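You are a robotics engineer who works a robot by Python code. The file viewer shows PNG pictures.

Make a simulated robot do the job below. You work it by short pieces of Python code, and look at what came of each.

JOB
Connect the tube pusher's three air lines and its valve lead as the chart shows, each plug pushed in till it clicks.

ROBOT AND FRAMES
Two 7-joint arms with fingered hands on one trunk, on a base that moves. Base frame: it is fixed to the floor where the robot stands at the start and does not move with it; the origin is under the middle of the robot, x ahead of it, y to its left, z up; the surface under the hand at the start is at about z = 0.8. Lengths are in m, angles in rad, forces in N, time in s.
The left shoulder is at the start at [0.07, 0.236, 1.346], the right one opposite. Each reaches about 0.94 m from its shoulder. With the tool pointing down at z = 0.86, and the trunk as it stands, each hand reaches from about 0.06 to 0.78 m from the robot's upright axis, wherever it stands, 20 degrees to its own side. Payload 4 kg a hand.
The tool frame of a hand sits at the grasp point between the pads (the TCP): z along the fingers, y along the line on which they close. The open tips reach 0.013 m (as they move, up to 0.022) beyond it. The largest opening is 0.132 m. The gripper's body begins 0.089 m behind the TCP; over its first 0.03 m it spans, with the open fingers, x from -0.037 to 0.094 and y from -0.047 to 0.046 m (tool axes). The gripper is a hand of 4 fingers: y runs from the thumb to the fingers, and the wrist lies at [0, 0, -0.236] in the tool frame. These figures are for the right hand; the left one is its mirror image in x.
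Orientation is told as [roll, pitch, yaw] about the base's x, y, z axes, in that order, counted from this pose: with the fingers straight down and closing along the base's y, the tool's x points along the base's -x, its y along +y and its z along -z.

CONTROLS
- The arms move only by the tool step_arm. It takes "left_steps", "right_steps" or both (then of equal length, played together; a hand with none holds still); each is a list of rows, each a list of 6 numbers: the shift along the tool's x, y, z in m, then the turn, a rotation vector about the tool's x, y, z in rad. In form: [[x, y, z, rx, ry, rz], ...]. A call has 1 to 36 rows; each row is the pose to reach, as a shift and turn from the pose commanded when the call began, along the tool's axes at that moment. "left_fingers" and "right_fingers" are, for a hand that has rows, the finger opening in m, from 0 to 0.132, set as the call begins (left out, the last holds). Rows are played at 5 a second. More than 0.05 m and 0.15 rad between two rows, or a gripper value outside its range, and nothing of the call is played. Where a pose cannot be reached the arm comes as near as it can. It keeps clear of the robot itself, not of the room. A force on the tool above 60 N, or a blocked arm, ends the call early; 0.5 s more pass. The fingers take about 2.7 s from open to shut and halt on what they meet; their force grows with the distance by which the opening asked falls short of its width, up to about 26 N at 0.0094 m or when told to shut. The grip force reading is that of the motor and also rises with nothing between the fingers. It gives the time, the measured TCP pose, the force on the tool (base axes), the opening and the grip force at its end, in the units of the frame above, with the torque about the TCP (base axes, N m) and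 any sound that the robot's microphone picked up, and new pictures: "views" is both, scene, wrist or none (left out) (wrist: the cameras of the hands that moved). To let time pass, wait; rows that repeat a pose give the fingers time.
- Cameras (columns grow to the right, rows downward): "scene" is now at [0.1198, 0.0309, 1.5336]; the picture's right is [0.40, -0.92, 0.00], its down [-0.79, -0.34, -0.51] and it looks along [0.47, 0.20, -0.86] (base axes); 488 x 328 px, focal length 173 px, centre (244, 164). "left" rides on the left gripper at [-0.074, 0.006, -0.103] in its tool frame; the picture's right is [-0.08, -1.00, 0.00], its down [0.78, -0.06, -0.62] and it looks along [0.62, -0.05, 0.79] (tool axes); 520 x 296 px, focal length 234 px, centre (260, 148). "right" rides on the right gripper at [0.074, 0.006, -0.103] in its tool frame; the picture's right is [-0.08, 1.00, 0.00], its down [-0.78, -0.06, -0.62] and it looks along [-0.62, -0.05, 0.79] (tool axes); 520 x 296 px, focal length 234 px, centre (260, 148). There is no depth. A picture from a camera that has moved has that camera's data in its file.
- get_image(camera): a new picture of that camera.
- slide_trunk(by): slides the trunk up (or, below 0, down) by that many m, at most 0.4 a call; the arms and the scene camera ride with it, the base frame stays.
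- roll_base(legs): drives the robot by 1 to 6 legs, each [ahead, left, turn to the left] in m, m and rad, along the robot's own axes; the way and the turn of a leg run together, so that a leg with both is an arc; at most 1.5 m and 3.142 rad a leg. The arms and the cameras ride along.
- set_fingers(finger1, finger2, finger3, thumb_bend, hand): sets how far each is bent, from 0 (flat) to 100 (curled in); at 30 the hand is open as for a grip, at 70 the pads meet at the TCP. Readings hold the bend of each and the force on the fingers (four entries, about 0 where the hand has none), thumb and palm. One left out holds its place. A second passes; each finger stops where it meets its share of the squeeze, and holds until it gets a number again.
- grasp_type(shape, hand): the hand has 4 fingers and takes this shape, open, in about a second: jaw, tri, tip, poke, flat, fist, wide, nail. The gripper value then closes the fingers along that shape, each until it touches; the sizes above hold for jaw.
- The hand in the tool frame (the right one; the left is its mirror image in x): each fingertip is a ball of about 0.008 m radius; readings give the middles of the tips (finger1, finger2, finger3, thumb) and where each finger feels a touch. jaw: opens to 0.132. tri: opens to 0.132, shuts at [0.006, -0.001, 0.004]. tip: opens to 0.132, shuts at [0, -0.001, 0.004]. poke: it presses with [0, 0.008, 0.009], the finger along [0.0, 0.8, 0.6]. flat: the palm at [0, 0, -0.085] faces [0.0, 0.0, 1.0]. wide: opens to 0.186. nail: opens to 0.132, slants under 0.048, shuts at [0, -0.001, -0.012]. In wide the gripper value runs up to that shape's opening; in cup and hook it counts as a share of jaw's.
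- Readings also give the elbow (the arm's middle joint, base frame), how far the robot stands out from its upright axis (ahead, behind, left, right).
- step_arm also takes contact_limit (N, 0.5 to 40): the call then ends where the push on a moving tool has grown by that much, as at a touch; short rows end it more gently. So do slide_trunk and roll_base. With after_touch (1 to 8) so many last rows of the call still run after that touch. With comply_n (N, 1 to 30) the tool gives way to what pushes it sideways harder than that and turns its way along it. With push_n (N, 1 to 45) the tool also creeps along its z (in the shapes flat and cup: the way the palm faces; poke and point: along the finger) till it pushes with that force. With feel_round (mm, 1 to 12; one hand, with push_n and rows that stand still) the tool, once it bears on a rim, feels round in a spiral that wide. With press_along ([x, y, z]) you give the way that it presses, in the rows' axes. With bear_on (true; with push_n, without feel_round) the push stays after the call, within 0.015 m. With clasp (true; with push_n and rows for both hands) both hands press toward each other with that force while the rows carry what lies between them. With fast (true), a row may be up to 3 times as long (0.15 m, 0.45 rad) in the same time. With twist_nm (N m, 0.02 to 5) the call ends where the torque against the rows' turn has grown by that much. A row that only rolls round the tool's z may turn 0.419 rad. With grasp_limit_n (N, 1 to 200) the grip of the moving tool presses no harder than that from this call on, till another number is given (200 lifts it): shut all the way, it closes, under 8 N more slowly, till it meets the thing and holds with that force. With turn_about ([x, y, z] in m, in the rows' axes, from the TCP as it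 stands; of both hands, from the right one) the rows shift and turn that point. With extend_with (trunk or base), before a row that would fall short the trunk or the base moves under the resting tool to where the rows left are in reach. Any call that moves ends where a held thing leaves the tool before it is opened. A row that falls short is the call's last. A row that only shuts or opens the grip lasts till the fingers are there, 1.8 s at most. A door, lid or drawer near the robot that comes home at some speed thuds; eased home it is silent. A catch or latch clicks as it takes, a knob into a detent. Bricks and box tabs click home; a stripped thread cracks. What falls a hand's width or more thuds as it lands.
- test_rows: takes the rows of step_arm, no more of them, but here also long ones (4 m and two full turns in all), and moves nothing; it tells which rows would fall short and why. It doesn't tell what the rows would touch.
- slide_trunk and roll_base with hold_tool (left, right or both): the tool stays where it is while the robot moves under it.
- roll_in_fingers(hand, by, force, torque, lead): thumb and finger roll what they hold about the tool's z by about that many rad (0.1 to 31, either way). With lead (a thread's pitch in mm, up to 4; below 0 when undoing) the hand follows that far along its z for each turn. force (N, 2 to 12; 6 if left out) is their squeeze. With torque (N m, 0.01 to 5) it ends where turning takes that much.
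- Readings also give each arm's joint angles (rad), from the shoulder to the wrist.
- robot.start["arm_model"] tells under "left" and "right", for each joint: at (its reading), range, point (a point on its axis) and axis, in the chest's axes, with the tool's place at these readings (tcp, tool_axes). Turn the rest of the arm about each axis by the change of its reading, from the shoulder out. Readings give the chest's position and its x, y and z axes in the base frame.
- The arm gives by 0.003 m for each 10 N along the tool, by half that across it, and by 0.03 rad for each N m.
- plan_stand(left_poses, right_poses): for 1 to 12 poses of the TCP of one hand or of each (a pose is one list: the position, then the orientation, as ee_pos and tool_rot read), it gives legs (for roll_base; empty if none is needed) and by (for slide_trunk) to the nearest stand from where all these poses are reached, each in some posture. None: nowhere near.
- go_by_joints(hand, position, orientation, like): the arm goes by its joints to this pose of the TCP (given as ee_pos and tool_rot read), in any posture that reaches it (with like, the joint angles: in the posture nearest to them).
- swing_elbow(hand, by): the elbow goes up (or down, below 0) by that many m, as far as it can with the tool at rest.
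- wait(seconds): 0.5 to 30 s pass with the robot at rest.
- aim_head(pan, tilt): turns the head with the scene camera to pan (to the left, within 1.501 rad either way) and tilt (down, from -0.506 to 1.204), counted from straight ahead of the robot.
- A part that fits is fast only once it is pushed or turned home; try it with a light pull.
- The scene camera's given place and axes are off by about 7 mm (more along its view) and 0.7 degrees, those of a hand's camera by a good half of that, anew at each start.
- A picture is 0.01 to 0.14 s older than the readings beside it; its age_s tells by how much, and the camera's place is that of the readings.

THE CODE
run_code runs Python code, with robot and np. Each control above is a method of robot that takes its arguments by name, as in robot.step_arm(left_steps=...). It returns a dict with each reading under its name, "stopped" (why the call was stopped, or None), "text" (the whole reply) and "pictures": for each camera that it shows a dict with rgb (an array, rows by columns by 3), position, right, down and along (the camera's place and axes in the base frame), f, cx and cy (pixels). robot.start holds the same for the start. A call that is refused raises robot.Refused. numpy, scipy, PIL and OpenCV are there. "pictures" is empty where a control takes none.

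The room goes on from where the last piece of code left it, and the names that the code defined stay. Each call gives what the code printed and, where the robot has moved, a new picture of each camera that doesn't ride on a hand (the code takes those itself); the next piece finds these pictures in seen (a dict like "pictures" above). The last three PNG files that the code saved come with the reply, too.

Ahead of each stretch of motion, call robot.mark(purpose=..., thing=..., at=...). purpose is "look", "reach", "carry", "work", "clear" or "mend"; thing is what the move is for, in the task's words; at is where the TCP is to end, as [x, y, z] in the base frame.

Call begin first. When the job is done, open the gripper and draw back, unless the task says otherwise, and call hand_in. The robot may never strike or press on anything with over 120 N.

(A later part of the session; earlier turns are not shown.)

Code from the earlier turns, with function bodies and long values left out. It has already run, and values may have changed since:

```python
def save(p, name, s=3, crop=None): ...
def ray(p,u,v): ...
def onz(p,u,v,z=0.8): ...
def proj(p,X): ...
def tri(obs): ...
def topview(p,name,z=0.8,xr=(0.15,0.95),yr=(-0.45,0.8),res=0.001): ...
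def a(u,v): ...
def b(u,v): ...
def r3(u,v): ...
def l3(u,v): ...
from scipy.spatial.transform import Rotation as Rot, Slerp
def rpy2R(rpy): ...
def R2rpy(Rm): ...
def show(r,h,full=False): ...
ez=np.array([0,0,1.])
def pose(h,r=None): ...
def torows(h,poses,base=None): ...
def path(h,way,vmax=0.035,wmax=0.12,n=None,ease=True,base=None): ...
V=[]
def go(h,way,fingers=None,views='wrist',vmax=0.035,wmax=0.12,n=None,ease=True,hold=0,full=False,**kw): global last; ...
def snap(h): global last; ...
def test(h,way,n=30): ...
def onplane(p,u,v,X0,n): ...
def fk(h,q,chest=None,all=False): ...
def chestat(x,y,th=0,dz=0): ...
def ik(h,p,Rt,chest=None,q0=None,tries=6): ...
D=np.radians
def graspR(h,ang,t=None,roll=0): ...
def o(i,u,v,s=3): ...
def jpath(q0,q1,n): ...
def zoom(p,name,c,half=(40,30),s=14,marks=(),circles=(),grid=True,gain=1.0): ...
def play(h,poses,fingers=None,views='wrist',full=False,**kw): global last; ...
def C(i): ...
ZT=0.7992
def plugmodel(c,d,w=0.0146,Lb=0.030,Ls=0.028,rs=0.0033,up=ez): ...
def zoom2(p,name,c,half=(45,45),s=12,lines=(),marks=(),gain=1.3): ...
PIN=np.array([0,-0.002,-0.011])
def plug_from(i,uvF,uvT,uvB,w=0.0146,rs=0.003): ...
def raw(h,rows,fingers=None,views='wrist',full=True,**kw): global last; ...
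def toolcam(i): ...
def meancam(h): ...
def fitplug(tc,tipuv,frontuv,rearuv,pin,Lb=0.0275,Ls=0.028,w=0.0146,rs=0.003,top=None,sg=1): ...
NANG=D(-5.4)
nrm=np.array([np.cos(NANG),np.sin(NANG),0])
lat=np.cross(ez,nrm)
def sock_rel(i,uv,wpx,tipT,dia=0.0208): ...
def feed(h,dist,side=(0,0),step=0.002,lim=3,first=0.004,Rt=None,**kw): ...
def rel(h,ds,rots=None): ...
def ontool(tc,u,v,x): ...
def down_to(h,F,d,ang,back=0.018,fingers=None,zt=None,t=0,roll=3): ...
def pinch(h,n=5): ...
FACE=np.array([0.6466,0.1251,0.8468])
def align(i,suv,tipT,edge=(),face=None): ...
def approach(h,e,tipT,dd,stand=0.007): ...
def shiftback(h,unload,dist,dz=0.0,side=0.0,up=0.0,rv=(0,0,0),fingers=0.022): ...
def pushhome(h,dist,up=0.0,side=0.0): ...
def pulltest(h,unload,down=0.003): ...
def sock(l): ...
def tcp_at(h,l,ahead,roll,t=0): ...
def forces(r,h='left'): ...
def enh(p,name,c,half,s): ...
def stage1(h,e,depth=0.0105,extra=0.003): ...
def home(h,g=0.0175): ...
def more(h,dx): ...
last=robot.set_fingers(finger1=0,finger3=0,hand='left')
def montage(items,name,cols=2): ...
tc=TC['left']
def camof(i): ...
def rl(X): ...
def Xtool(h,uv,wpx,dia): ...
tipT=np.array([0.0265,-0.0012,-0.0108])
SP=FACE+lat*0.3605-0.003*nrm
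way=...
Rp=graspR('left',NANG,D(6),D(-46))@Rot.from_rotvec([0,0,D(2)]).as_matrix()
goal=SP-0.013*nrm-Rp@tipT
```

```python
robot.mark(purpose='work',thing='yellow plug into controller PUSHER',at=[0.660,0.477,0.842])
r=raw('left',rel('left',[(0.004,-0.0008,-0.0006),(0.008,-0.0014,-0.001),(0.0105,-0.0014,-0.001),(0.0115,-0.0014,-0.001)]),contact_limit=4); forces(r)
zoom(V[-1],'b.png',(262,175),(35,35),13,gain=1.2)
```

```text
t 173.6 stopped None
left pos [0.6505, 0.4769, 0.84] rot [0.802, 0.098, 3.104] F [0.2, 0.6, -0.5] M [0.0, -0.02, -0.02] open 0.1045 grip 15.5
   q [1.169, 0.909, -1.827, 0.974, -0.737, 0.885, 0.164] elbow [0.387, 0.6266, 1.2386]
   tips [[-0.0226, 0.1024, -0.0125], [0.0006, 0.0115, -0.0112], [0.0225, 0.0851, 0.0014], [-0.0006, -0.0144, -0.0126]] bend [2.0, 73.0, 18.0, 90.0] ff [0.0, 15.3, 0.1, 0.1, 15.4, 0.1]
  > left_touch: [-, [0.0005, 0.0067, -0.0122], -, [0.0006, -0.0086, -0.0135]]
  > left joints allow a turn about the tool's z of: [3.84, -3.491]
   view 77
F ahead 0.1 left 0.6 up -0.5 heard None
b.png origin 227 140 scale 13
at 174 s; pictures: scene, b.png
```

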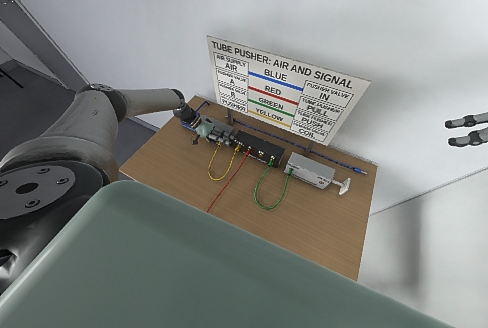

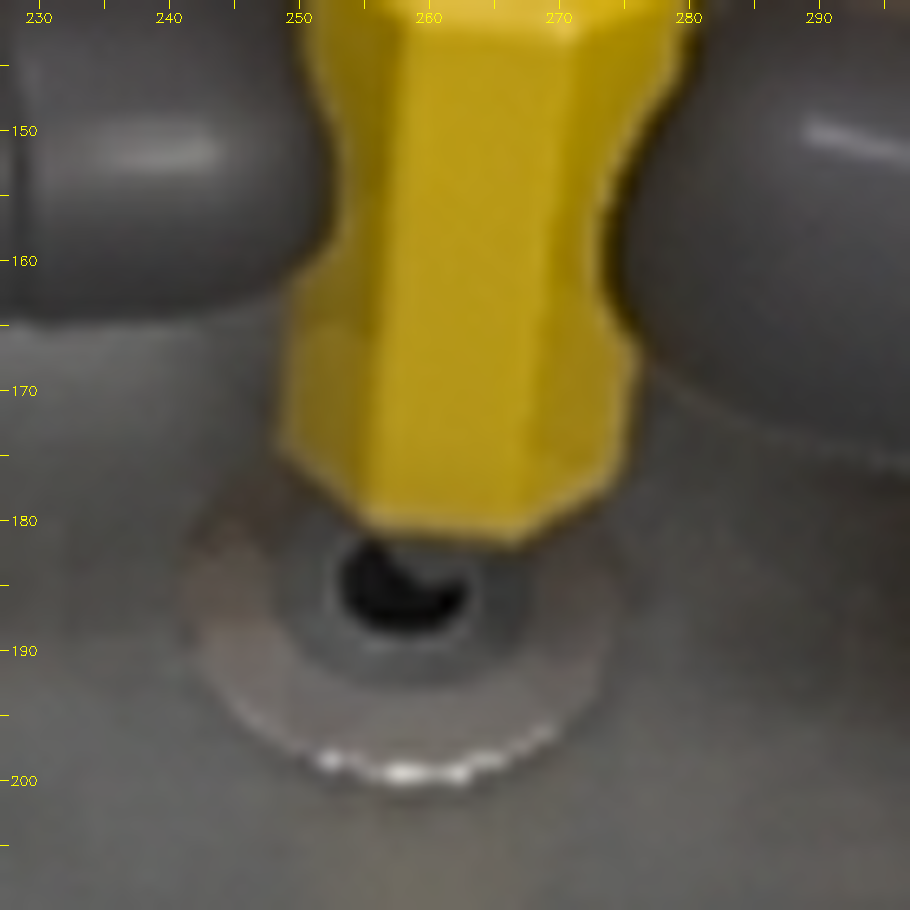

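```python
r=raw('left',rel('left',[(0.0006,-0.0009,0.0009),(0.0025,-0.0009,0.0009),(0.0045,-0.0007,0.0011),(0.0065,-0.0002,0.0016),(0.0085,0.0004,0.0022)]),contact_limit=8); forces(r)
zoom(V[-1],'b.png',(262,175),(35,35),13,gain=1.2)
```

```text
t 175.4 stopped stopped in row 5 (left hand): the force on the tool changed by as much as was asked; the commanded pose now lies on the row's line, as far along as the tool got
left pos [0.6533, 0.4779, 0.8396] rot [0.802, 0.098, 3.104] F [-2.4, 0.8, 0.9] M [0.02, -0.01, 0.04] open 0.1044 grip 16.7
   q [1.173, 0.897, -1.831, 0.956, -0.74, 0.894, 0.162] elbow [0.3877, 0.6241, 1.2371]
   tips [[-0.0226, 0.1024, -0.0125], [0.0006, 0.0115, -0.0112], [0.0225, 0.0851, 0.0014], [-0.0006, -0.0144, -0.0126]] bend [2.0, 73.0, 17.0, 90.0] ff [0.1, 16.4, 0.2, 0.0, 15.9, 0.0]
  > left_touch: [-, [0.0002, 0.0058, -0.0114], -, [-0.0007, -0.0077, -0.0129]]
  > left joints allow a turn about the tool's z of: [3.84, -3.491]
  > stopped in row 5 (left hand): the force on the tool changed by as much as was asked; the commanded pose now lies on the row's line, as far along as the tool got
   view 78
F ahead -2.5 left 0.6 up 0.9 heard None
b.png origin 227 140 scale 13
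at 175 s; pictures: scene, b.png
```

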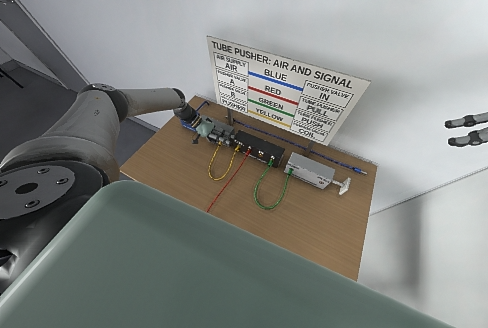

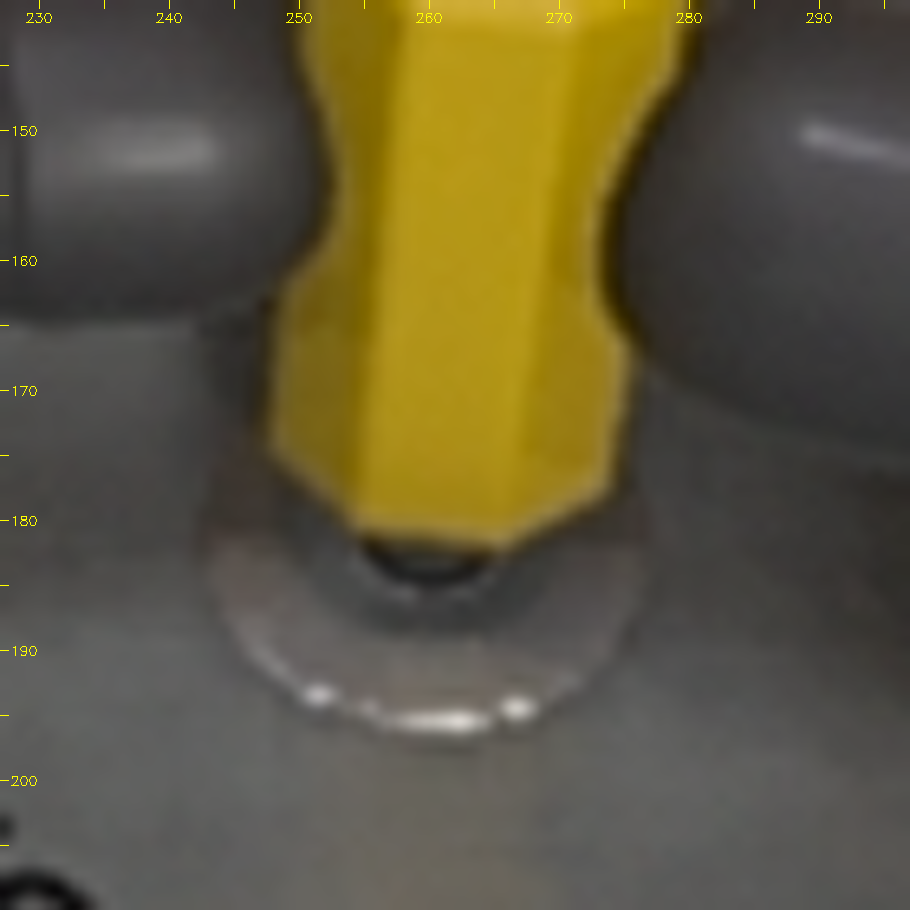

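```python
r=raw('left',rel('left',[(0.001,0.0007,0.0008),(0.0025,0.0013,0.0015),(0.004,0.0018,0.002),(0.0055,0.002,0.0023)])); forces(r)
zoom(V[-1],'b.png',(262,170),(35,35),13,gain=1.2)
```

```text
t 176.5 stopped None
left pos [0.6551, 0.4781, 0.8422] rot [0.801, 0.092, 3.106] F [-8.4, 0.0, 0.0] M [-0.02, -0.03, 0.05] open 0.1044 grip 16.1
   q [1.18, 0.887, -1.838, 0.941, -0.749, 0.902, 0.162] elbow [0.3923, 0.6169, 1.2389]
   tips [[-0.0226, 0.1024, -0.0125], [0.0006, 0.0115, -0.0112], [0.0225, 0.0851, 0.0014], [-0.0006, -0.0144, -0.0126]] bend [2.0, 73.0, 17.0, 90.0] ff [0.0, 16.2, 0.0, 0.0, 15.9, 0.0]
  > left_touch: [-, [-0.0002, 0.0051, -0.0128], -, [-0.0001, -0.0075, -0.0127]]
  > left joints allow a turn about the tool's z of: [3.84, -3.491]
   view 79
F ahead -8.4 left -0.8 up 0.0 heard None
b.png origin 227 135 scale 13
at 176 s; pictures: scene, b.png
```

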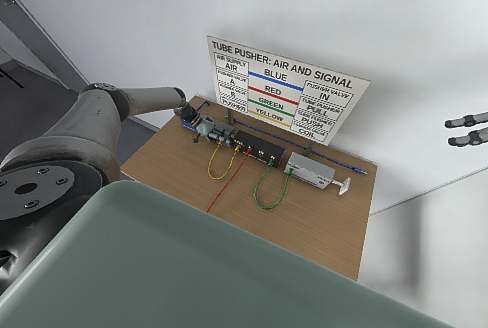

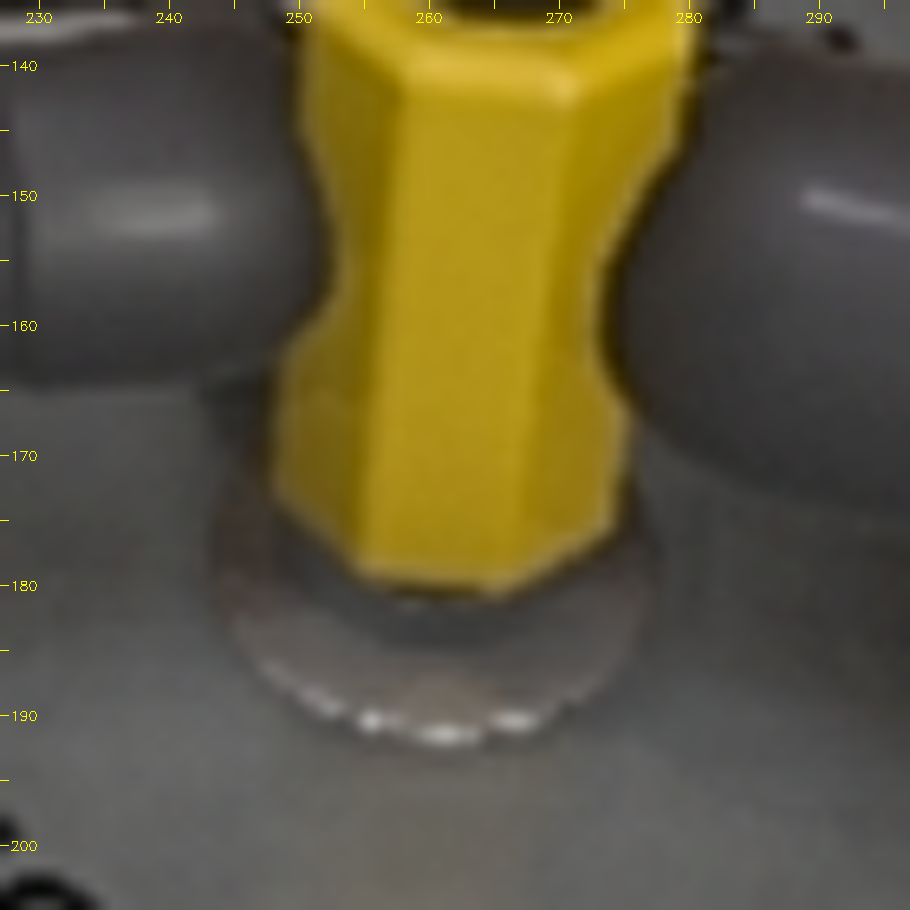

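```python
r=raw('left',rel('left',[(0.0015,0.0002,0.0004),(0.0035,0.0005,0.0008),(0.0055,0.0007,0.001),(0.007,0.0007,0.001)])); forces(r)
zoom(V[-1],'b.png',(262,170),(35,35),13,gain=1.2)
```

```text
t 177.7 stopped None
left pos [0.6601, 0.4782, 0.8409] rot [0.801, 0.096, 3.116] F [-18.9, -0.4, 0.7] M [-0.04, -0.41, 0.69] open 0.1044 grip 20.0
   q [1.176, 0.871, -1.834, 0.911, -0.745, 0.909, 0.169] elbow [0.3972, 0.6139, 1.2348]
   tips [[-0.0226, 0.1024, -0.0125], [-0.0002, 0.0124, -0.0117], [0.0225, 0.0851, 0.0014], [0.0003, -0.0151, -0.0144]] bend [2.0, 73.0, 17.0, 90.0] ff [0.1, 17.9, 0.0, 0.1, 15.5, 6.8]
  > left_touch: [-, [-0.0002, 0.0075, -0.012], -, [-0.0005, -0.0079, -0.0126]]
  > left joints allow a turn about the tool's z of: [3.84, -3.491]
  > heard: snap
   view 80
F ahead -18.8 left -2.2 up 0.7 heard snap
b.png origin 227 135 scale 13
at 178 s; pictures: scene, b.png
```

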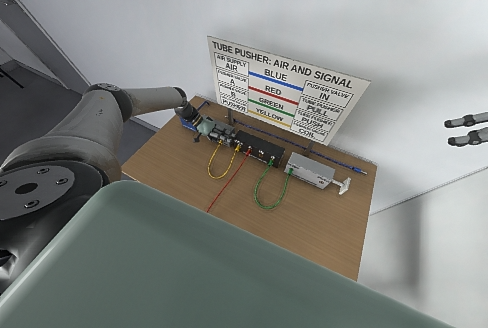

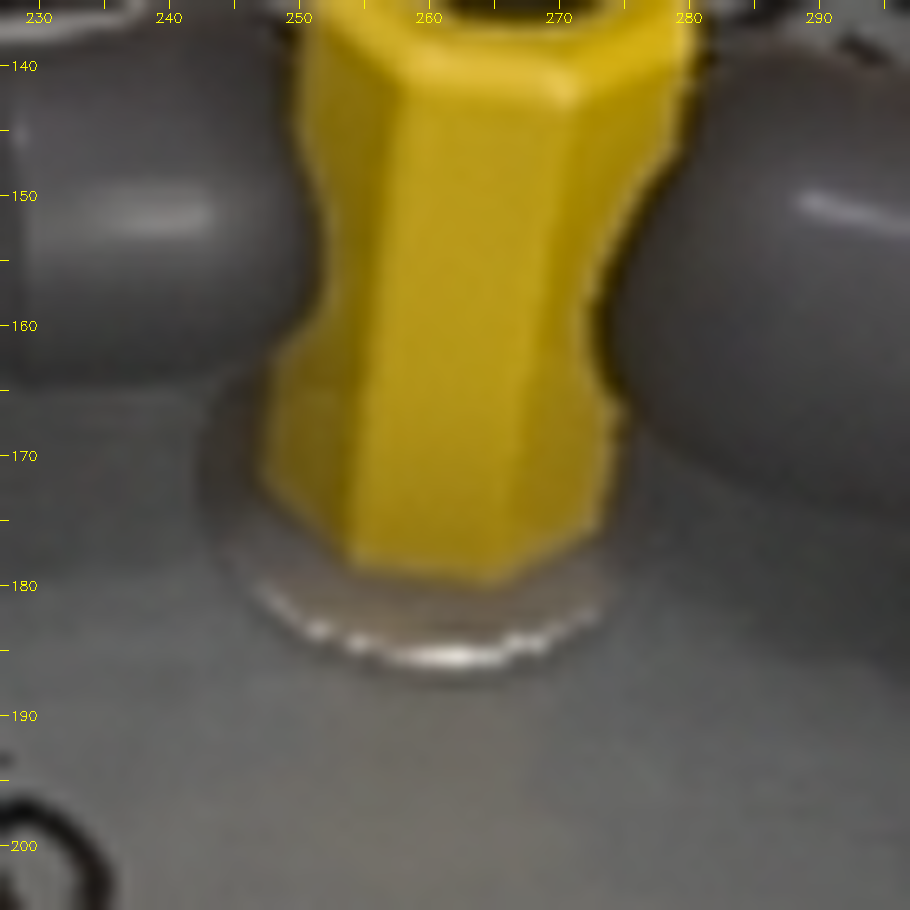

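```python
r=pulltest('left',0.007,down=0.001); forces(r)
zoom(V[-1],'b.png',(262,170),(35,35),13,gain=1.2)
```

```text
t 178.6 stopped None
left pos [0.6579, 0.4774, 0.8425] rot [0.803, 0.101, 3.11] F [2.6, -1.2, -1.9] M [-0.1, -0.03, 0.15] open 0.1041 grip 17.1
   q [1.176, 0.894, -1.826, 0.946, -0.744, 0.897, 0.162] elbow [0.393, 0.6212, 1.237]
   tips [[-0.0226, 0.1024, -0.0125], [0.0001, 0.0105, -0.0113], [0.0225, 0.0851, 0.0014], [0.0002, -0.0148, -0.0127]] bend [2.0, 73.0, 17.0, 90.0] ff [0.0, 15.4, 0.0, 0.0, 16.6, 2.3]
  > left_touch: [-, [0.0, 0.007, -0.0111], -, [-0.0001, -0.0083, -0.0128]]
  > left joints allow a turn about the tool's z of: [3.84, -3.491]
   view 81
pull 2.701391083950225 heard None
F ahead 2.7 left -0.9 up -1.9 heard None
b.png origin 227 135 scale 13
at 179 s; pictures: scene, b.png
```

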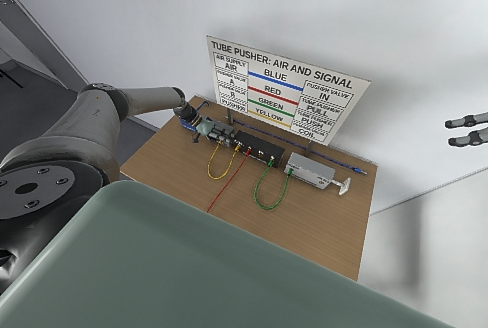

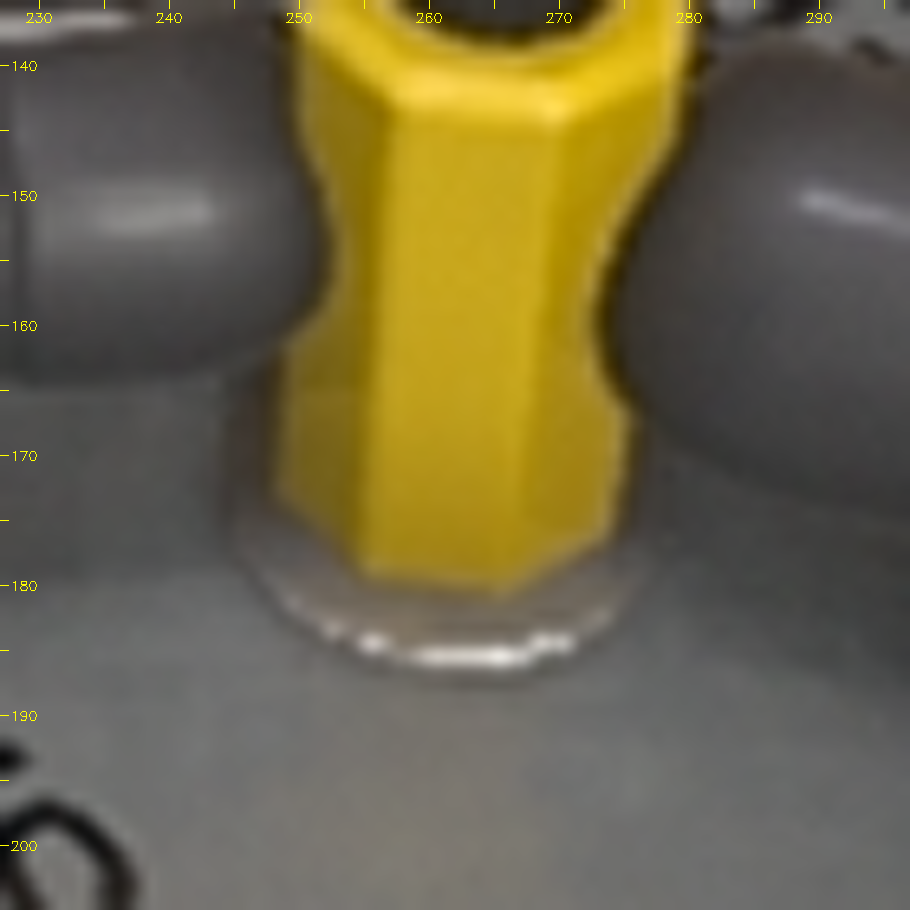

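```python
m=robot.start['arm_model']
for h in ('left','right'):
    print(h,[j['range'] for j in m[h]['joints']] if isinstance(m[h],dict) and 'joints' in m[h] else m[h])
snap('scene'); topview(C(len(V)-1),'a.png',z=0.805,xr=(0.2,1.0),yr=(-0.45,0.85),res=0.001)
```

```text
left {'at': [0.17087, 2.16491, -0.04765, 2.34782, -1.22697, 0.50527, -2.34014], 'range': [[-1.15192, 2.96706], [-0.40143, 2.56563], [-2.56563, 2.56563], [0.03491, 2.51327], [-1.46608, 1.46608], [-2.00713, 2.00713], [-3.00197, 3.00197]], 'point': [[0.0666, 0.1601, 0.0007], [0.0666, 0.2333, 0.0008], [0.0565, 0.3196, 0.0584], [0.0641, 0.5217, 0.197], [0.3006, 0.3835, 0.1304], [0.3282, 0.41, 0.0619], [0.3285, 0.4101, 0.0069]], 'axis': [[0.0, -1.0, -0.0016], [0.985, -0.0003, 0.1725], [0.0966, -0.8278, -0.5527], [0.096, 0.5604, -0.8226], [-0.6257, -0.6088, -0.4877], [-0.6965, 0.7176, -0.0022], [-0.0045, -0.0014, 1.0]], 'slides': [False, False, False, False, False, False, False], 'tcp': [0.3293, 0.4103, -0.1744], 'tool_axes': [[-1.0, -0.0011, -0.0045], [-0.0011, 1.0, 0.0014], [0.0045, 0.0014, -1.0]]}
right {'at': [2.4466, 0.07924, -2.25741, 1.81706, -0.78418, 0.71262, 1.71863], 'range': [[-1.15192, 2.96706], [-0.40143, 2.56563], [-2.56563, 2.56563], [0.03491, 2.51327], [-1.46608, 1.46608], [-2.00713, 2.00713], [-3.00197, 3.00197]], 'point': [[0.0666, -0.1644, 0.0002], [0.0666, -0.2377, 0.0001], [0.1329, -0.2461, 0.08], [0.3042, -0.2414, 0.2553], [0.4273, -0.0228, 0.1267], [0.4783, -0.0151, 0.0676], [0.4785, -0.015, 0.0126]], 'axis': [[0.0, -1.0, -0.0016], [0.7697, 0.001, -0.6384], [0.6364, -0.0804, 0.7671], [-0.5633, 0.631, 0.5334], [0.7457, 0.1102, 0.6571], [-0.1474, 0.9891, 0.0014], [0.0041, 0.0021, -1.0]], 'slides': [False, False, False, False, False, False, False], 'tcp': [0.4793, -0.0146, -0.1688], 'tool_axes':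 [[-1.0, 0.0, -0.0041], [0.0, 1.0, 0.0021], [0.0041, 0.0021, -1.0]]}
   view 82
at 179 s; pictures: a.png
```

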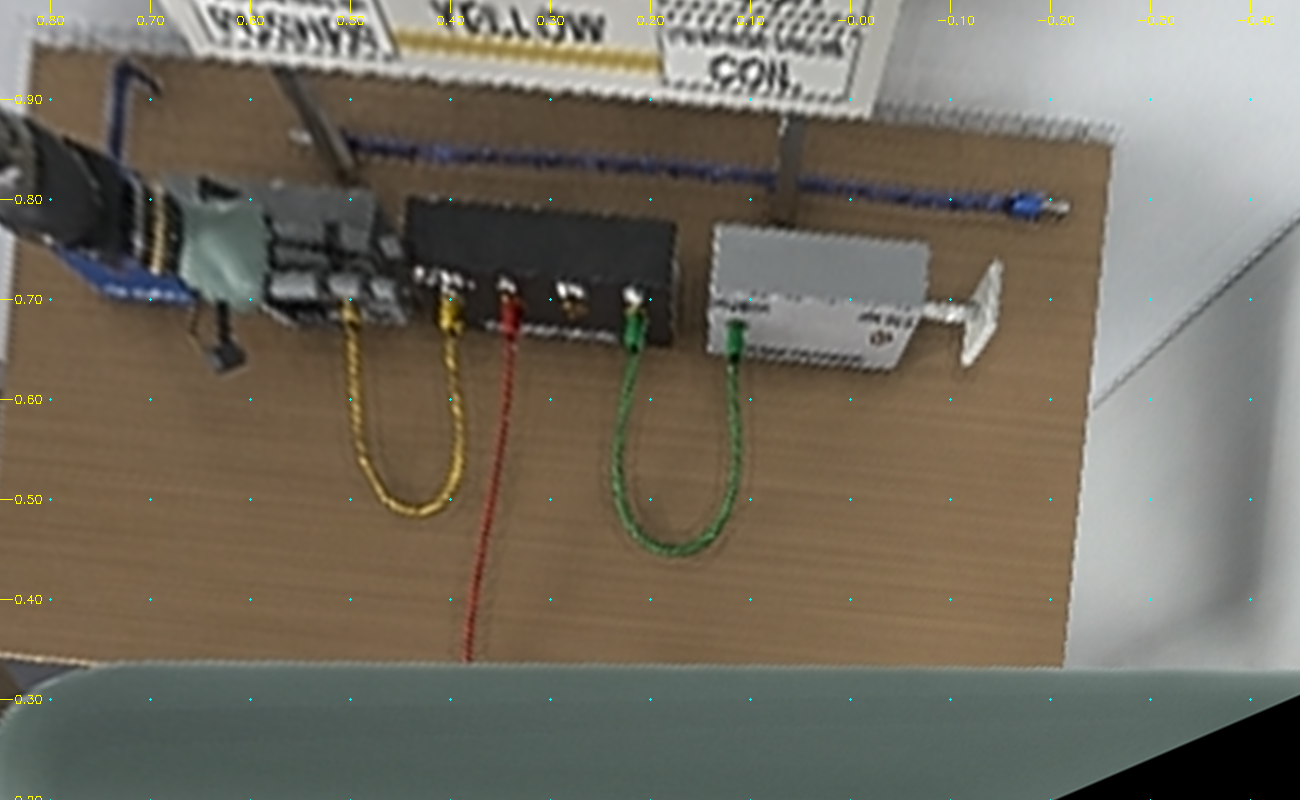

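```python
p0,R0=pose('left')
pa=p0-R0[:,2]*0.03-nrm*0.012
way=[(pa,R0),(pa+np.array([-0.06,0.025,0.035]),graspR('left',D(-20),D(4),D(-34))),
     (np.array([0.45,0.56,0.905]),graspR('left',D(-75),D(0),D(-10))),
     (np.array([0.355,0.55,0.875]),graspR('left',D(-125),D(0),D(0)))]
t=test('left',way)
print(ik('left',*way[-1],q0=last['left_joint angles']))
cam=dict(V[81]); tp,tR=way[-1]; cam['position']=tp+tR@tc['position']
for k in ('right','down','along'): cam[k]=tR@tc[k]
for X in [(0.2,0.39,0.62),(0.31,0.19,0.81),(0.3,0.385,0.8),(0.15,0.40,0.72),(0.24,0.3,0.75)]: print(X,proj(cam,np.array(X)))
```

```text
left hand would fall short: row 18, 19, 20, 21, 22, 23, 25, 26, 27, 28, 29, 30 (row 18: joint 3 at its end (1 is at the shoulder); short by 0.022 m and 4.957 rad; no clear posture reaches the last pose from here; it does with the base 0.2 m ahead and 0.0 to the left and the trunk moved by -0.15; with extend_with the robot looks for a place from which the rows are in reach)
left fingertips at the last pose, as now bent (base frame): [[1.027, 0.439, 0.999], [0.964, 0.483, 0.945], [1.039, 0.464, 0.957], [0.942, 0.492, 0.934]]
(np.float64(0.017550943874393002), array([-0.0258,  1.6813, -0.7047,  2.2844, -0.9097, -0.3583, -1.6298]), np.float64(2.6874865510039605e-05), np.float64(0.2288479063111457), array([0.1972, 0.7158, 1.3568]))
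(0.2, 0.39, 0.62) [234.4165 151.8522]
(0.31, 0.19, 0.81) [347.5771 278.3782]
(0.3, 0.385, 0.8) [289.7575 212.8346]
(0.15, 0.4, 0.72) [201.7006 196.5276]
(0.24, 0.3, 0.75) [277.1013 225.8584]
at 179 s; pictures: scene
```

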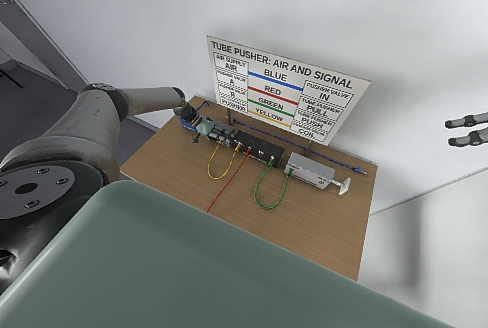

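```python
def trace(h,way,n=12,chest=None,q0=None,base=None):
    q=np.array(q0 if q0 is not None else last[h+'_joint angles'])
    for p,R_ in path(h,way,n=n,ease=False,base=base):
        c,q,e,mg,el=ik(h,p,R_,chest,q0=q); print(p.round(3),q.round(2),'err %.4f margin %.2f'%(e,mg),el.round(2))
trace('left',way)
way2=[(pa,R0),(pa+np.array([-0.07,0.02,0.02]),graspR('left',D(-20),D(4),D(-36))),
     (np.array([0.45,0.56,0.872]),graspR('left',D(-70),D(0),D(-10))),
     (np.array([0.355,0.55,0.86]),graspR('left',D(-125),D(0),D(0)))]
t=test('left',way2)
```

```text
[0.658 0.478 0.843] [ 0.78  0.93 -1.    1.53 -1.19 -0.49  2.93] err 0.0000 margin 0.07 [0.34 0.63 1.19]
[0.657 0.479 0.844] [ 0.55  1.02 -0.81  1.64 -0.98 -0.44  2.37] err 0.0000 margin 0.48 [0.3  0.65 1.18]
[0.656 0.481 0.845] [ 0.47  1.11 -0.82  1.65 -0.77 -0.22  1.87] err 0.0000 margin 0.70 [0.27 0.67 1.19]
[0.655 0.484 0.848] [ 0.53  1.17 -0.96  1.56 -0.66  0.07  1.43] err 0.0000 margin 0.81 [0.27 0.68 1.21]
[0.652 0.488 0.852] [ 0.7   1.15 -1.15  1.39 -0.68  0.37  0.97] err 0.0000 margin 0.78 [0.29 0.67 1.22]
[0.649 0.494 0.857] [ 0.95  1.08 -1.43  1.17 -0.79  0.65  0.48] err 0.0000 margin 0.67 [0.33 0.66 1.23]
[0.641 0.502 0.866] [ 1.22  0.94 -1.79  0.96 -0.92  0.87  0.01] err 0.0000 margin 0.54 [0.38 0.63 1.25]
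[0.56  0.533 0.9  ] [ 1.47  1.11 -1.96  1.34 -1.14  0.59 -0.25] err 0.0000 margin 0.33 [0.35 0.67 1.31]
[0.503 0.552 0.904] [ 1.54  1.23 -1.98  1.62 -1.24  0.31 -0.53] err 0.0000 margin 0.23 [0.32 0.69 1.32]
[0.451 0.56  0.905] [ 1.5   1.35 -1.91  1.93 -1.31 -0.02 -0.74] err 0.0000 margin 0.15 [0.28 0.7  1.32]
[0.401 0.558 0.896] [ 0.97  1.51 -1.43  2.14 -1.27 -0.21 -1.15] err 0.0000 margin 0.20 [0.22 0.71 1.31]
[0.355 0.55  0.875] [-0.03  1.68 -0.7   2.28 -0.91 -0.36 -1.63] err 0.0000 margin 0.23 [0.2  0.72 1.36]
left hand would fall short: row 18, 19, 20, 21, 22, 23, 25, 26, 27, 28, 29, 30 (row 18: joint 3 at its end (1 is at the shoulder); short by 0.024 m and 4.992 rad; no clear posture reaches the last pose from here; it does with the base 0.2 m ahead and 0.0 to the left and the trunk moved by -0.15; with extend_with the robot looks for a place from which the rows are in reach)
left fingertips at the last pose, as now bent (base frame): [[1.028, 0.429, 0.989], [0.965, 0.472, 0.934], [1.041, 0.453, 0.946], [0.944, 0.482, 0.924]]
at 179 s; pictures: scene
```

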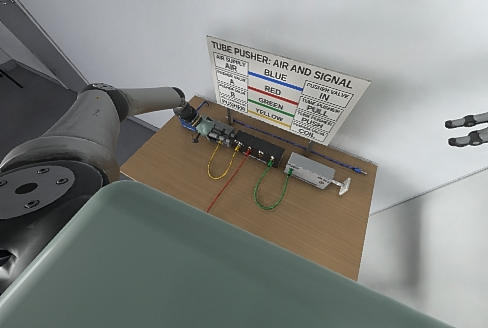

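```python
R0=np.diag([-1.,1,-1])
print(np.abs(pose('left')[1]-V[81]['tcp'][1]).max())
p0,Rn=pose('left')
pa=p0-Rn[:,2]*0.03-nrm*0.012
way=[(pa,Rn),(pa+np.array([-0.06,0.025,0.03]),graspR('left',D(-20),D(4),D(-34))),
     (np.array([0.45,0.56,0.89]),graspR('left',D(-75),D(0),D(-10))),
     (np.array([0.355,0.55,0.87]),graspR('left',D(-120),D(0),D(0)))]
t=test('left',way)
```

```text
0.0
every row is in reach
left fingertips at the last pose, as now bent (base frame): [[0.277, 0.625, 0.883], [0.344, 0.559, 0.882], [0.268, 0.576, 0.87], [0.366, 0.546, 0.884]]
at 179 s; pictures: scene
```

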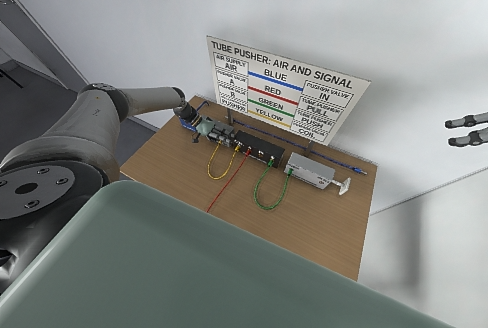

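```python
robot.mark(purpose='clear',thing='yellow plug in controller PUSHER',at=[float(x) for x in pa])
r=raw('left',rel('left',[(0.001,0,0.0005),(0.0005,0,0.001),(-0.001,0,0.001),(-0.003,0,0.001)]),fingers=0.028,views='none')
robot.mark(purpose='reach',thing='red air line, free plug',at=[0.355,0.55,0.87])
r=go('left',way,fingers=0.05,vmax=0.03,wmax=0.12)
save(V[-1],'a.png')
```

```text
t 179.9 stopped None
left pos [0.6539, 0.479, 0.8441] rot [0.802, 0.1, 3.105] F [-0.6, -0.2, -0.6] M [0.01, 0.02, -0.01] open 0.0263 grip 0.0
   q [1.182, 0.904, -1.829, 0.963, -0.752, 0.892, 0.159] elbow [0.3903, 0.6239, 1.2388]
   tips [[-0.0233, 0.1014, -0.0105], [0.0003, 0.0218, -0.0112], [0.0228, 0.0938, -0.0053], [-0.0001, -0.0257, -0.0134]] bend [1.0, 67.0, 9.0, 47.0] ff [0.0, 0.0, 0.0, 0.0, 0.1, 0.0]
  > left joints allow a turn about the tool's z of: [3.84, -3.491]
t 184.7 stopped None
left pos [0.354, 0.5506, 0.8697] rot [-0.003, 0.001, 1.048] F [0.3, 0.4, -0.1] M [0.03, 0.01, 0.0] open 0.0499 grip 0.1
   q [1.581, 1.653, -2.225, 2.272, -1.049, -0.398, -1.581] elbow [0.1701, 0.7191, 1.3212]
  > left joints allow a turn about the tool's z of: [1.396, -4.538]
   rows 22 miss [-0.001   0.0006 -0.0003]
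   view 83
at 185 s; pictures: scene, a.png
```

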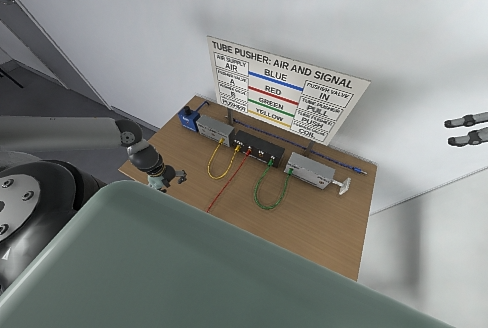

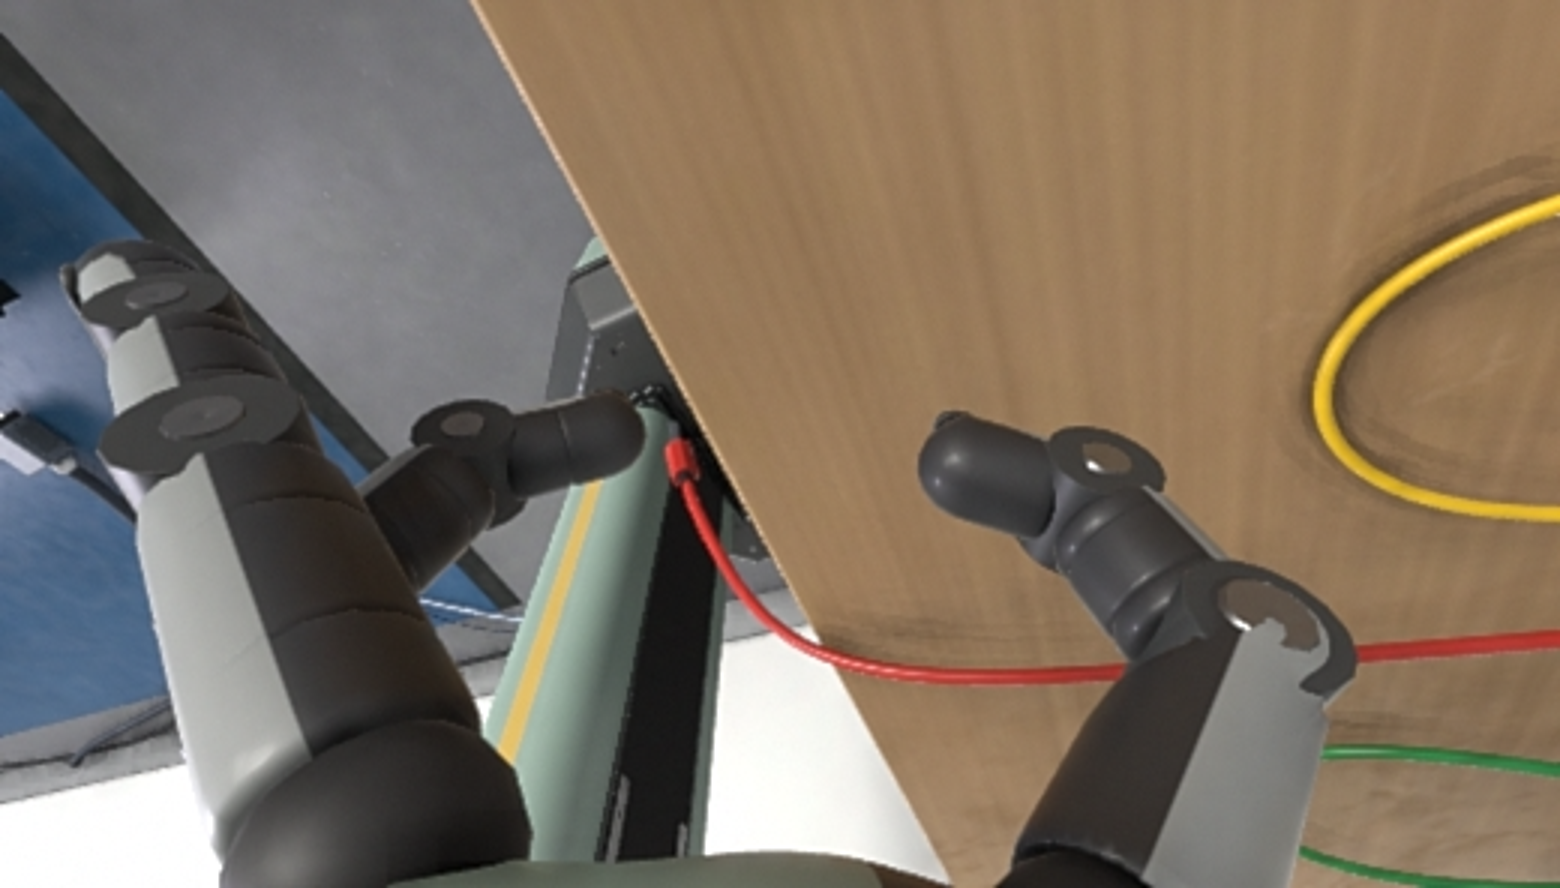

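```python
zoom(V[83],'a.png',(228,155),(22,22),20,gain=1.5)
zoom(V[83],'b.png',(300,190),(85,55),7,gain=1.2)
c=camof(83)
for uv in [(515,214),(460,217),(370,224.5),(330,226),(300,224),(275,218)]:
    print(uv,onz(c,*uv,0.8035).round(4), onz(c,*uv,0.812).round(4))
for uv in [(157,0),(200,79),(258,186),(275,217),(315,290)]: print('edge',onz(c,*uv,ZT).round(4))
```

```text
a.png origin 206 133 scale 20
b.png origin 215 135 scale 7
(515, 214) [0.5635 0.2712 0.8035] [0.5548 0.2884 0.812 ]
(460, 217) [0.5032 0.2936 0.8035] [0.4975 0.3096 0.812 ]
(370, 224.5) [0.4005 0.3255 0.8035] [0.3998 0.34   0.812 ]
(330, 226) [0.3538 0.3444 0.8035] [0.3554 0.358  0.812 ]
(300, 224) [0.3207 0.3652 0.8035] [0.3239 0.3778 0.812 ]
(275, 218) [0.2971 0.3906 0.8035] [0.3015 0.4019 0.812 ]
edge [0.3186 0.6328 0.7992]
edge [0.3134 0.5769 0.7992]
edge [0.3012 0.4472 0.7992]
edge [0.2957 0.3868 0.7992]
edge [0.2742 0.1496 0.7992]
at 185 s; pictures: a.png, b.png
```

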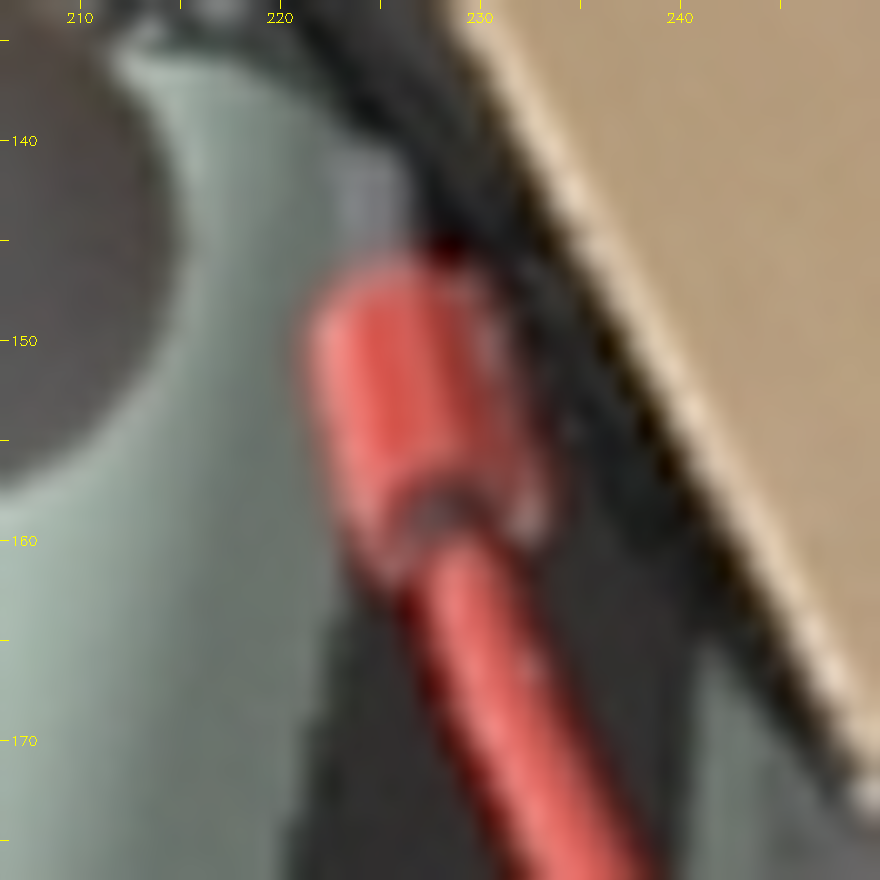

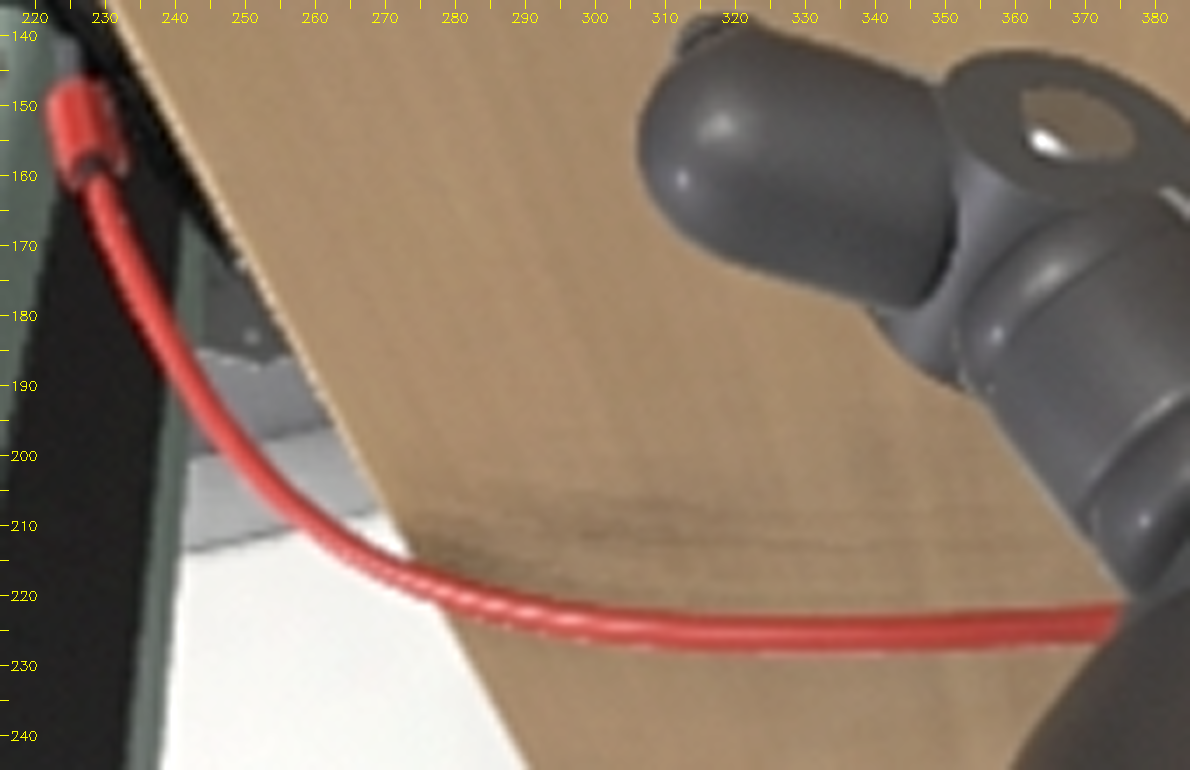

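```python
a0=np.array([0.296,0.386,0.80]); hd=a0-np.array([0.62,0.338,0.8]); hd/=np.linalg.norm(hd); hn=np.cross(ez,hd)
pts=[]
for uv in [(515,214),(460,217),(370,224.5),(330,226),(300,224),(275,218),(260,210),(250,201),(240,186),(233,172),(228.8,161),(228,158.3),(226,149),(224.5,141.5)]:
    X=onplane(c,*uv,a0,hn); pts.append(X); print(uv,X.round(4),'depth %.3f'%((X-c['position'])@c['along']))
pts=np.array(pts); print(np.linalg.norm(np.diff(pts,axis=0),axis=1).round(3))
```

```text
(515, 214) [0.5222 0.3525 0.8438] depth 0.218
(460, 217) [0.4798 0.3588 0.8381] depth 0.231
(370, 224.5) [0.3983 0.3709 0.8301] depth 0.252
(330, 226) [0.3576 0.3769 0.8239] depth 0.264
(300, 224) [0.3249 0.3817 0.8147] depth 0.277
(275, 218) [0.2954 0.3861 0.8001] depth 0.294
(260, 210) [0.2759 0.389  0.7835] depth 0.310
(250, 201) [0.2615 0.3911 0.765 ] depth 0.328
(240, 186) [0.2445 0.3936 0.7321] depth 0.357
(233, 172) [0.2299 0.3958 0.697 ] depth 0.387
(228.8, 161) [0.2192 0.3974 0.6658] depth 0.413
(228, 158.3) [0.2168 0.3977 0.6576] depth 0.420
(226, 149) [0.2094 0.3988 0.6279] depth 0.445
(224.5, 141.5) [0.2031 0.3998 0.6014] depth 0.467
[0.043 0.083 0.042 0.034 0.033 0.026 0.024 0.037 0.038 0.033 0.009 0.031
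 0.027]
at 185 s; pictures: none, as the robot has not moved
```

```python
PD=np.array([0.2135,0.398,0.644]); dd_=np.array([-0.24,0.035,-0.97]); dd_/=np.linalg.norm(dd_)
def hangR(d,roll):
    z=-hd-d*(-hd@d); z/=np.linalg.norm(z)
    return Rot.from_rotvec(d*roll).as_matrix()@np.stack([d,np.cross(z,d),z],1)
for dz in (0,-0.1,-0.2):
  for roll in (0,45,90):
    Rh=hangR(dd_,D(roll))
    for st in (0.0,0.06):
        o=ik('left',PD-Rh@PIN-Rh[:,2]*st,Rh,chestat(0.1,0.136,0,dz),tries=8)
        print(dz,roll,st,Rh[:,2].round(2),o[1].round(2),'err %.4f margin %.2f'%(o[2],o[3]),o[4].round(2))
```

```text
0 0 0.0 [ 0.96 -0.14 -0.24] [-0.6   0.13  0.14  0.66 -0.7   1.2   1.04] err 0.0000 margin 0.53 [0.   0.42 1.04]
0 0 0.06 [ 0.96 -0.14 -0.24] [-0.67  0.16  0.08  0.62 -0.67  1.33  1.06] err 0.0000 margin 0.49 [-0.02  0.43  1.06]
0 45 0.0 [ 0.57 -0.8  -0.17] [-0.28  0.49 -0.86  0.47 -0.12  1.49  1.72] err 0.0001 margin 0.43 [0.1  0.51 1.04]
0 45 0.06 [ 0.57 -0.8  -0.17] [-0.26  0.45 -0.88  0.21 -0.01  1.69  1.82] err 0.0022 margin 0.18 [0.11 0.5  1.03]
0 90 0.0 [-0.15 -0.99  0.  ] [ 0.12  0.44 -1.73  0.18 -0.    1.78  1.87] err 0.0261 margin 0.15 [0.21 0.49 1.02]
0 90 0.06 [-0.15 -0.99  0.  ] [ 0.14  0.51 -1.74  0.18 -0.    1.82  1.87] err 0.0412 margin 0.14 [0.21 0.51 1.03]
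-0.1 0 0.0 [ 0.96 -0.14 -0.24] [-0.92  0.4  -0.54  1.33  0.83  0.84  2.16] err 0.0000 margin 0.24 [-0.07  0.49  1.03]
-0.1 0 0.06 [ 0.96 -0.14 -0.24] [-1.02  0.36 -0.47  1.28  0.85  0.98  2.2 ] err 0.0000 margin 0.14 [-0.1   0.48  1.05]
-0.1 45 0.0 [ 0.57 -0.8  -0.17] [-0.72  0.68 -0.28  1.18 -0.72  1.1   1.32] err 0.0000 margin 0.43 [0.01 0.58 1.02]
-0.1 45 0.06 [ 0.57 -0.8  -0.17] [-0.72  0.75 -0.32  1.07 -0.8   1.26  1.23] err 0.0000 margin 0.43 [0.02 0.6  1.03]
-0.1 90 0.0 [-0.15 -0.99  0.  ] [ 0.27  0.83 -1.76  0.9  -0.44  1.53  1.5 ] err 0.0000 margin 0.48 [0.23 0.61 1.  ]
-0.1 90 0.06 [-0.15 -0.99  0.  ] [ 0.25  0.82 -1.81  0.72 -0.11  1.7   1.78] err 0.0000 margin 0.30 [0.23 0.6  0.99]
-0.2 0 0.0 [ 0.96 -0.14 -0.24] [-1.02  0.7  -0.81  1.72  1.15  0.61  2.16] err 0.0000 margin 0.13 [-0.06  0.58  0.98]
-0.2 0 0.06 [ 0.96 -0.14 -0.24] [-1.15  0.65 -0.75  1.66  1.19  0.75  2.22] err 0.0000 margin 0.00 [-0.08  0.56  1.01]
-0.2 45 0.0 [ 0.57 -0.8  -0.17] [-0.6   1.17 -1.19  1.62  0.88  0.91  2.33] err 0.0000 margin 0.55 [0.09 0.68 1.  ]
-0.2 45 0.06 [ 0.57 -0.8  -0.17] [-0.8   1.16 -1.02  1.51  0.99  1.05  2.45] err 0.0000 margin 0.36 [0.06 0.68 1.02]
-0.2 90 0.0 [-0.15 -0.99  0.  ] [ 0.17  1.15 -1.46  1.4  -0.75  1.29  1.37] err 0.0000 margin 0.71 [0.2  0.68 0.98]
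-0.2 90 0.06 [-0.15 -0.99  0.  ] [ 0.42  1.15 -1.8   1.25 -0.69  1.49  1.34] err 0.0000 margin 0.51 [0.23 0.68 0.99]
at 185 s; pictures: none, as the robot has not moved
```

```python
def hangR(d,roll,t=0):
    z=-hd-d*(-hd@d); z/=np.linalg.norm(z)
    z2=z*np.cos(t)+d*np.sin(t); x2=d*np.cos(t)-z*np.sin(t)
    return Rot.from_rotvec(d*roll).as_matrix()@np.stack([x2,np.cross(z2,x2),z2],1)
def ikall(h,p,Rt,chest,qs):
    res=[]
    for q0 in qs:
        o=ik(h,p,Rt,chest,q0=q0)
        res.append(o)
    return res
for dz in (0,-0.15):
  for t_ in (20,35,50):
    for roll in (-45,0,45):
        Rh=hangR(dd_,D(roll),D(t_))
        rs_=ikall('left',PD-Rh@PIN,Rh,chestat(0.1,0.136,0,dz),[[1.0,1.2,-2.2,1.3,0,0,-2.8],[0.3,1.0,-1.8,1.3,0.8,0,-2.8]])
        o=min(rs_,key=lambda x:x[0])
        print(dz,t_,roll,Rh[:,2].round(2),o[1].round(2),'cost %.3f margin %.2f'%(o[0],o[3]),o[4].round(2))
```

```text
0 20 -45 [ 0.65  0.57 -0.49] [-0.05  0.06 -2.57  0.51  1.39 -1.67 -3.  ] cost 4.189 margin 0.00 [0.13 0.38 1.  ]
0 20 0 [ 0.82 -0.12 -0.56] [-0.22  0.26 -2.57  0.26  1.47 -0.8  -3.  ] cost 7.442 margin 0.00 [0.07 0.44 1.02]
0 20 45 [ 0.46 -0.74 -0.49] [-0.22  0.38 -1.91  0.03  1.47  0.64 -3.  ] cost 0.968 margin 0.00 [0.09 0.47 1.02]
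0 35 -45 [ 0.5   0.51 -0.7 ] [ 0.31  0.41 -2.12  1.44 -0.82 -1.77 -1.24] cost 0.038 margin 0.23 [0.26 0.48 1.03]
0 35 0 [ 0.65 -0.1  -0.76] [ 0.04  0.45 -2.57  0.81  1.33 -0.69 -3.  ] cost 30.316 margin 0.00 [0.16 0.51 1.03]
0 35 45 [ 0.33 -0.64 -0.7 ] [-0.02  0.51 -2.57  0.3   1.37  0.13 -3.  ] cost 20.290 margin 0.00 [0.14 0.52 1.03]
0 50 -45 [ 0.32  0.41 -0.85] [ 0.48  0.5  -2.2   1.65 -0.77 -1.5  -1.29] cost 0.027 margin 0.36 [0.3  0.51 1.06]
0 50 0 [ 0.43 -0.06 -0.9 ] [ 0.56  0.68 -2.57  1.65  0.69 -0.89 -3.  ] cost 14.823 margin 0.00 [0.3  0.57 1.09]
0 50 45 [ 0.19 -0.49 -0.85] [ 0.07  0.53 -2.57  0.39  1.19  0.23 -3.  ] cost 65.768 margin 0.00 [0.17 0.53 1.04]
-0.15 20 -45 [ 0.65  0.57 -0.49] [ 0.65  0.49 -2.57  1.93 -0.02 -2.01 -1.77] cost 29.419 margin 0.00 [0.34 0.52 0.93]
-0.15 20 0 [ 0.82 -0.12 -0.56] [-0.33  0.09  0.17  0.03  1.47  2.01 -3.  ] cost 131.024 margin 0.00 [0.09 0.41 0.86]
-0.15 20 45 [ 0.46 -0.74 -0.49] [-0.3   0.62 -1.28  0.48  1.47  1.3  -3.  ] cost 76.542 margin 0.00 [0.09 0.55 0.91]
-0.15 35 -45 [ 0.5   0.51 -0.7 ] [ 0.66  0.56 -2.51  2.1  -0.01 -2.01 -1.83] cost 2.065 margin 0.00 [0.34 0.54 0.94]
-0.15 35 0 [ 0.65 -0.1  -0.76] [ 0.23  0.84 -2.57  1.3   1.47 -0.25 -3.  ] cost 165.553 margin 0.00 [0.2  0.62 0.95]
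-0.15 35 45 [ 0.33 -0.64 -0.7 ] [ 0.27  0.82 -2.57  0.84  1.47  0.47 -3.  ] cost 122.675 margin 0.00 [0.21 0.61 0.95]
-0.15 50 -45 [ 0.32  0.41 -0.85] [ 0.19  0.88 -1.7   2.21 -0.79 -1.87 -1.68] cost 0.044 margin 0.14 [0.21 0.62 0.95]
-0.15 50 0 [ 0.43 -0.06 -0.9 ] [ 0.96  0.98 -2.57  2.31  0.27 -1.17 -3.  ] cost 45.177 margin 0.00 [0.33 0.65 1.06]
-0.15 50 45 [ 0.19 -0.49 -0.85] [ 1.25  0.87 -2.57  2.39 -0.37 -0.86 -3.  ] cost 109.877 margin 0.00 [0.39 0.63 1.1 ]
at 185 s; pictures: none, as the robot has not moved
```

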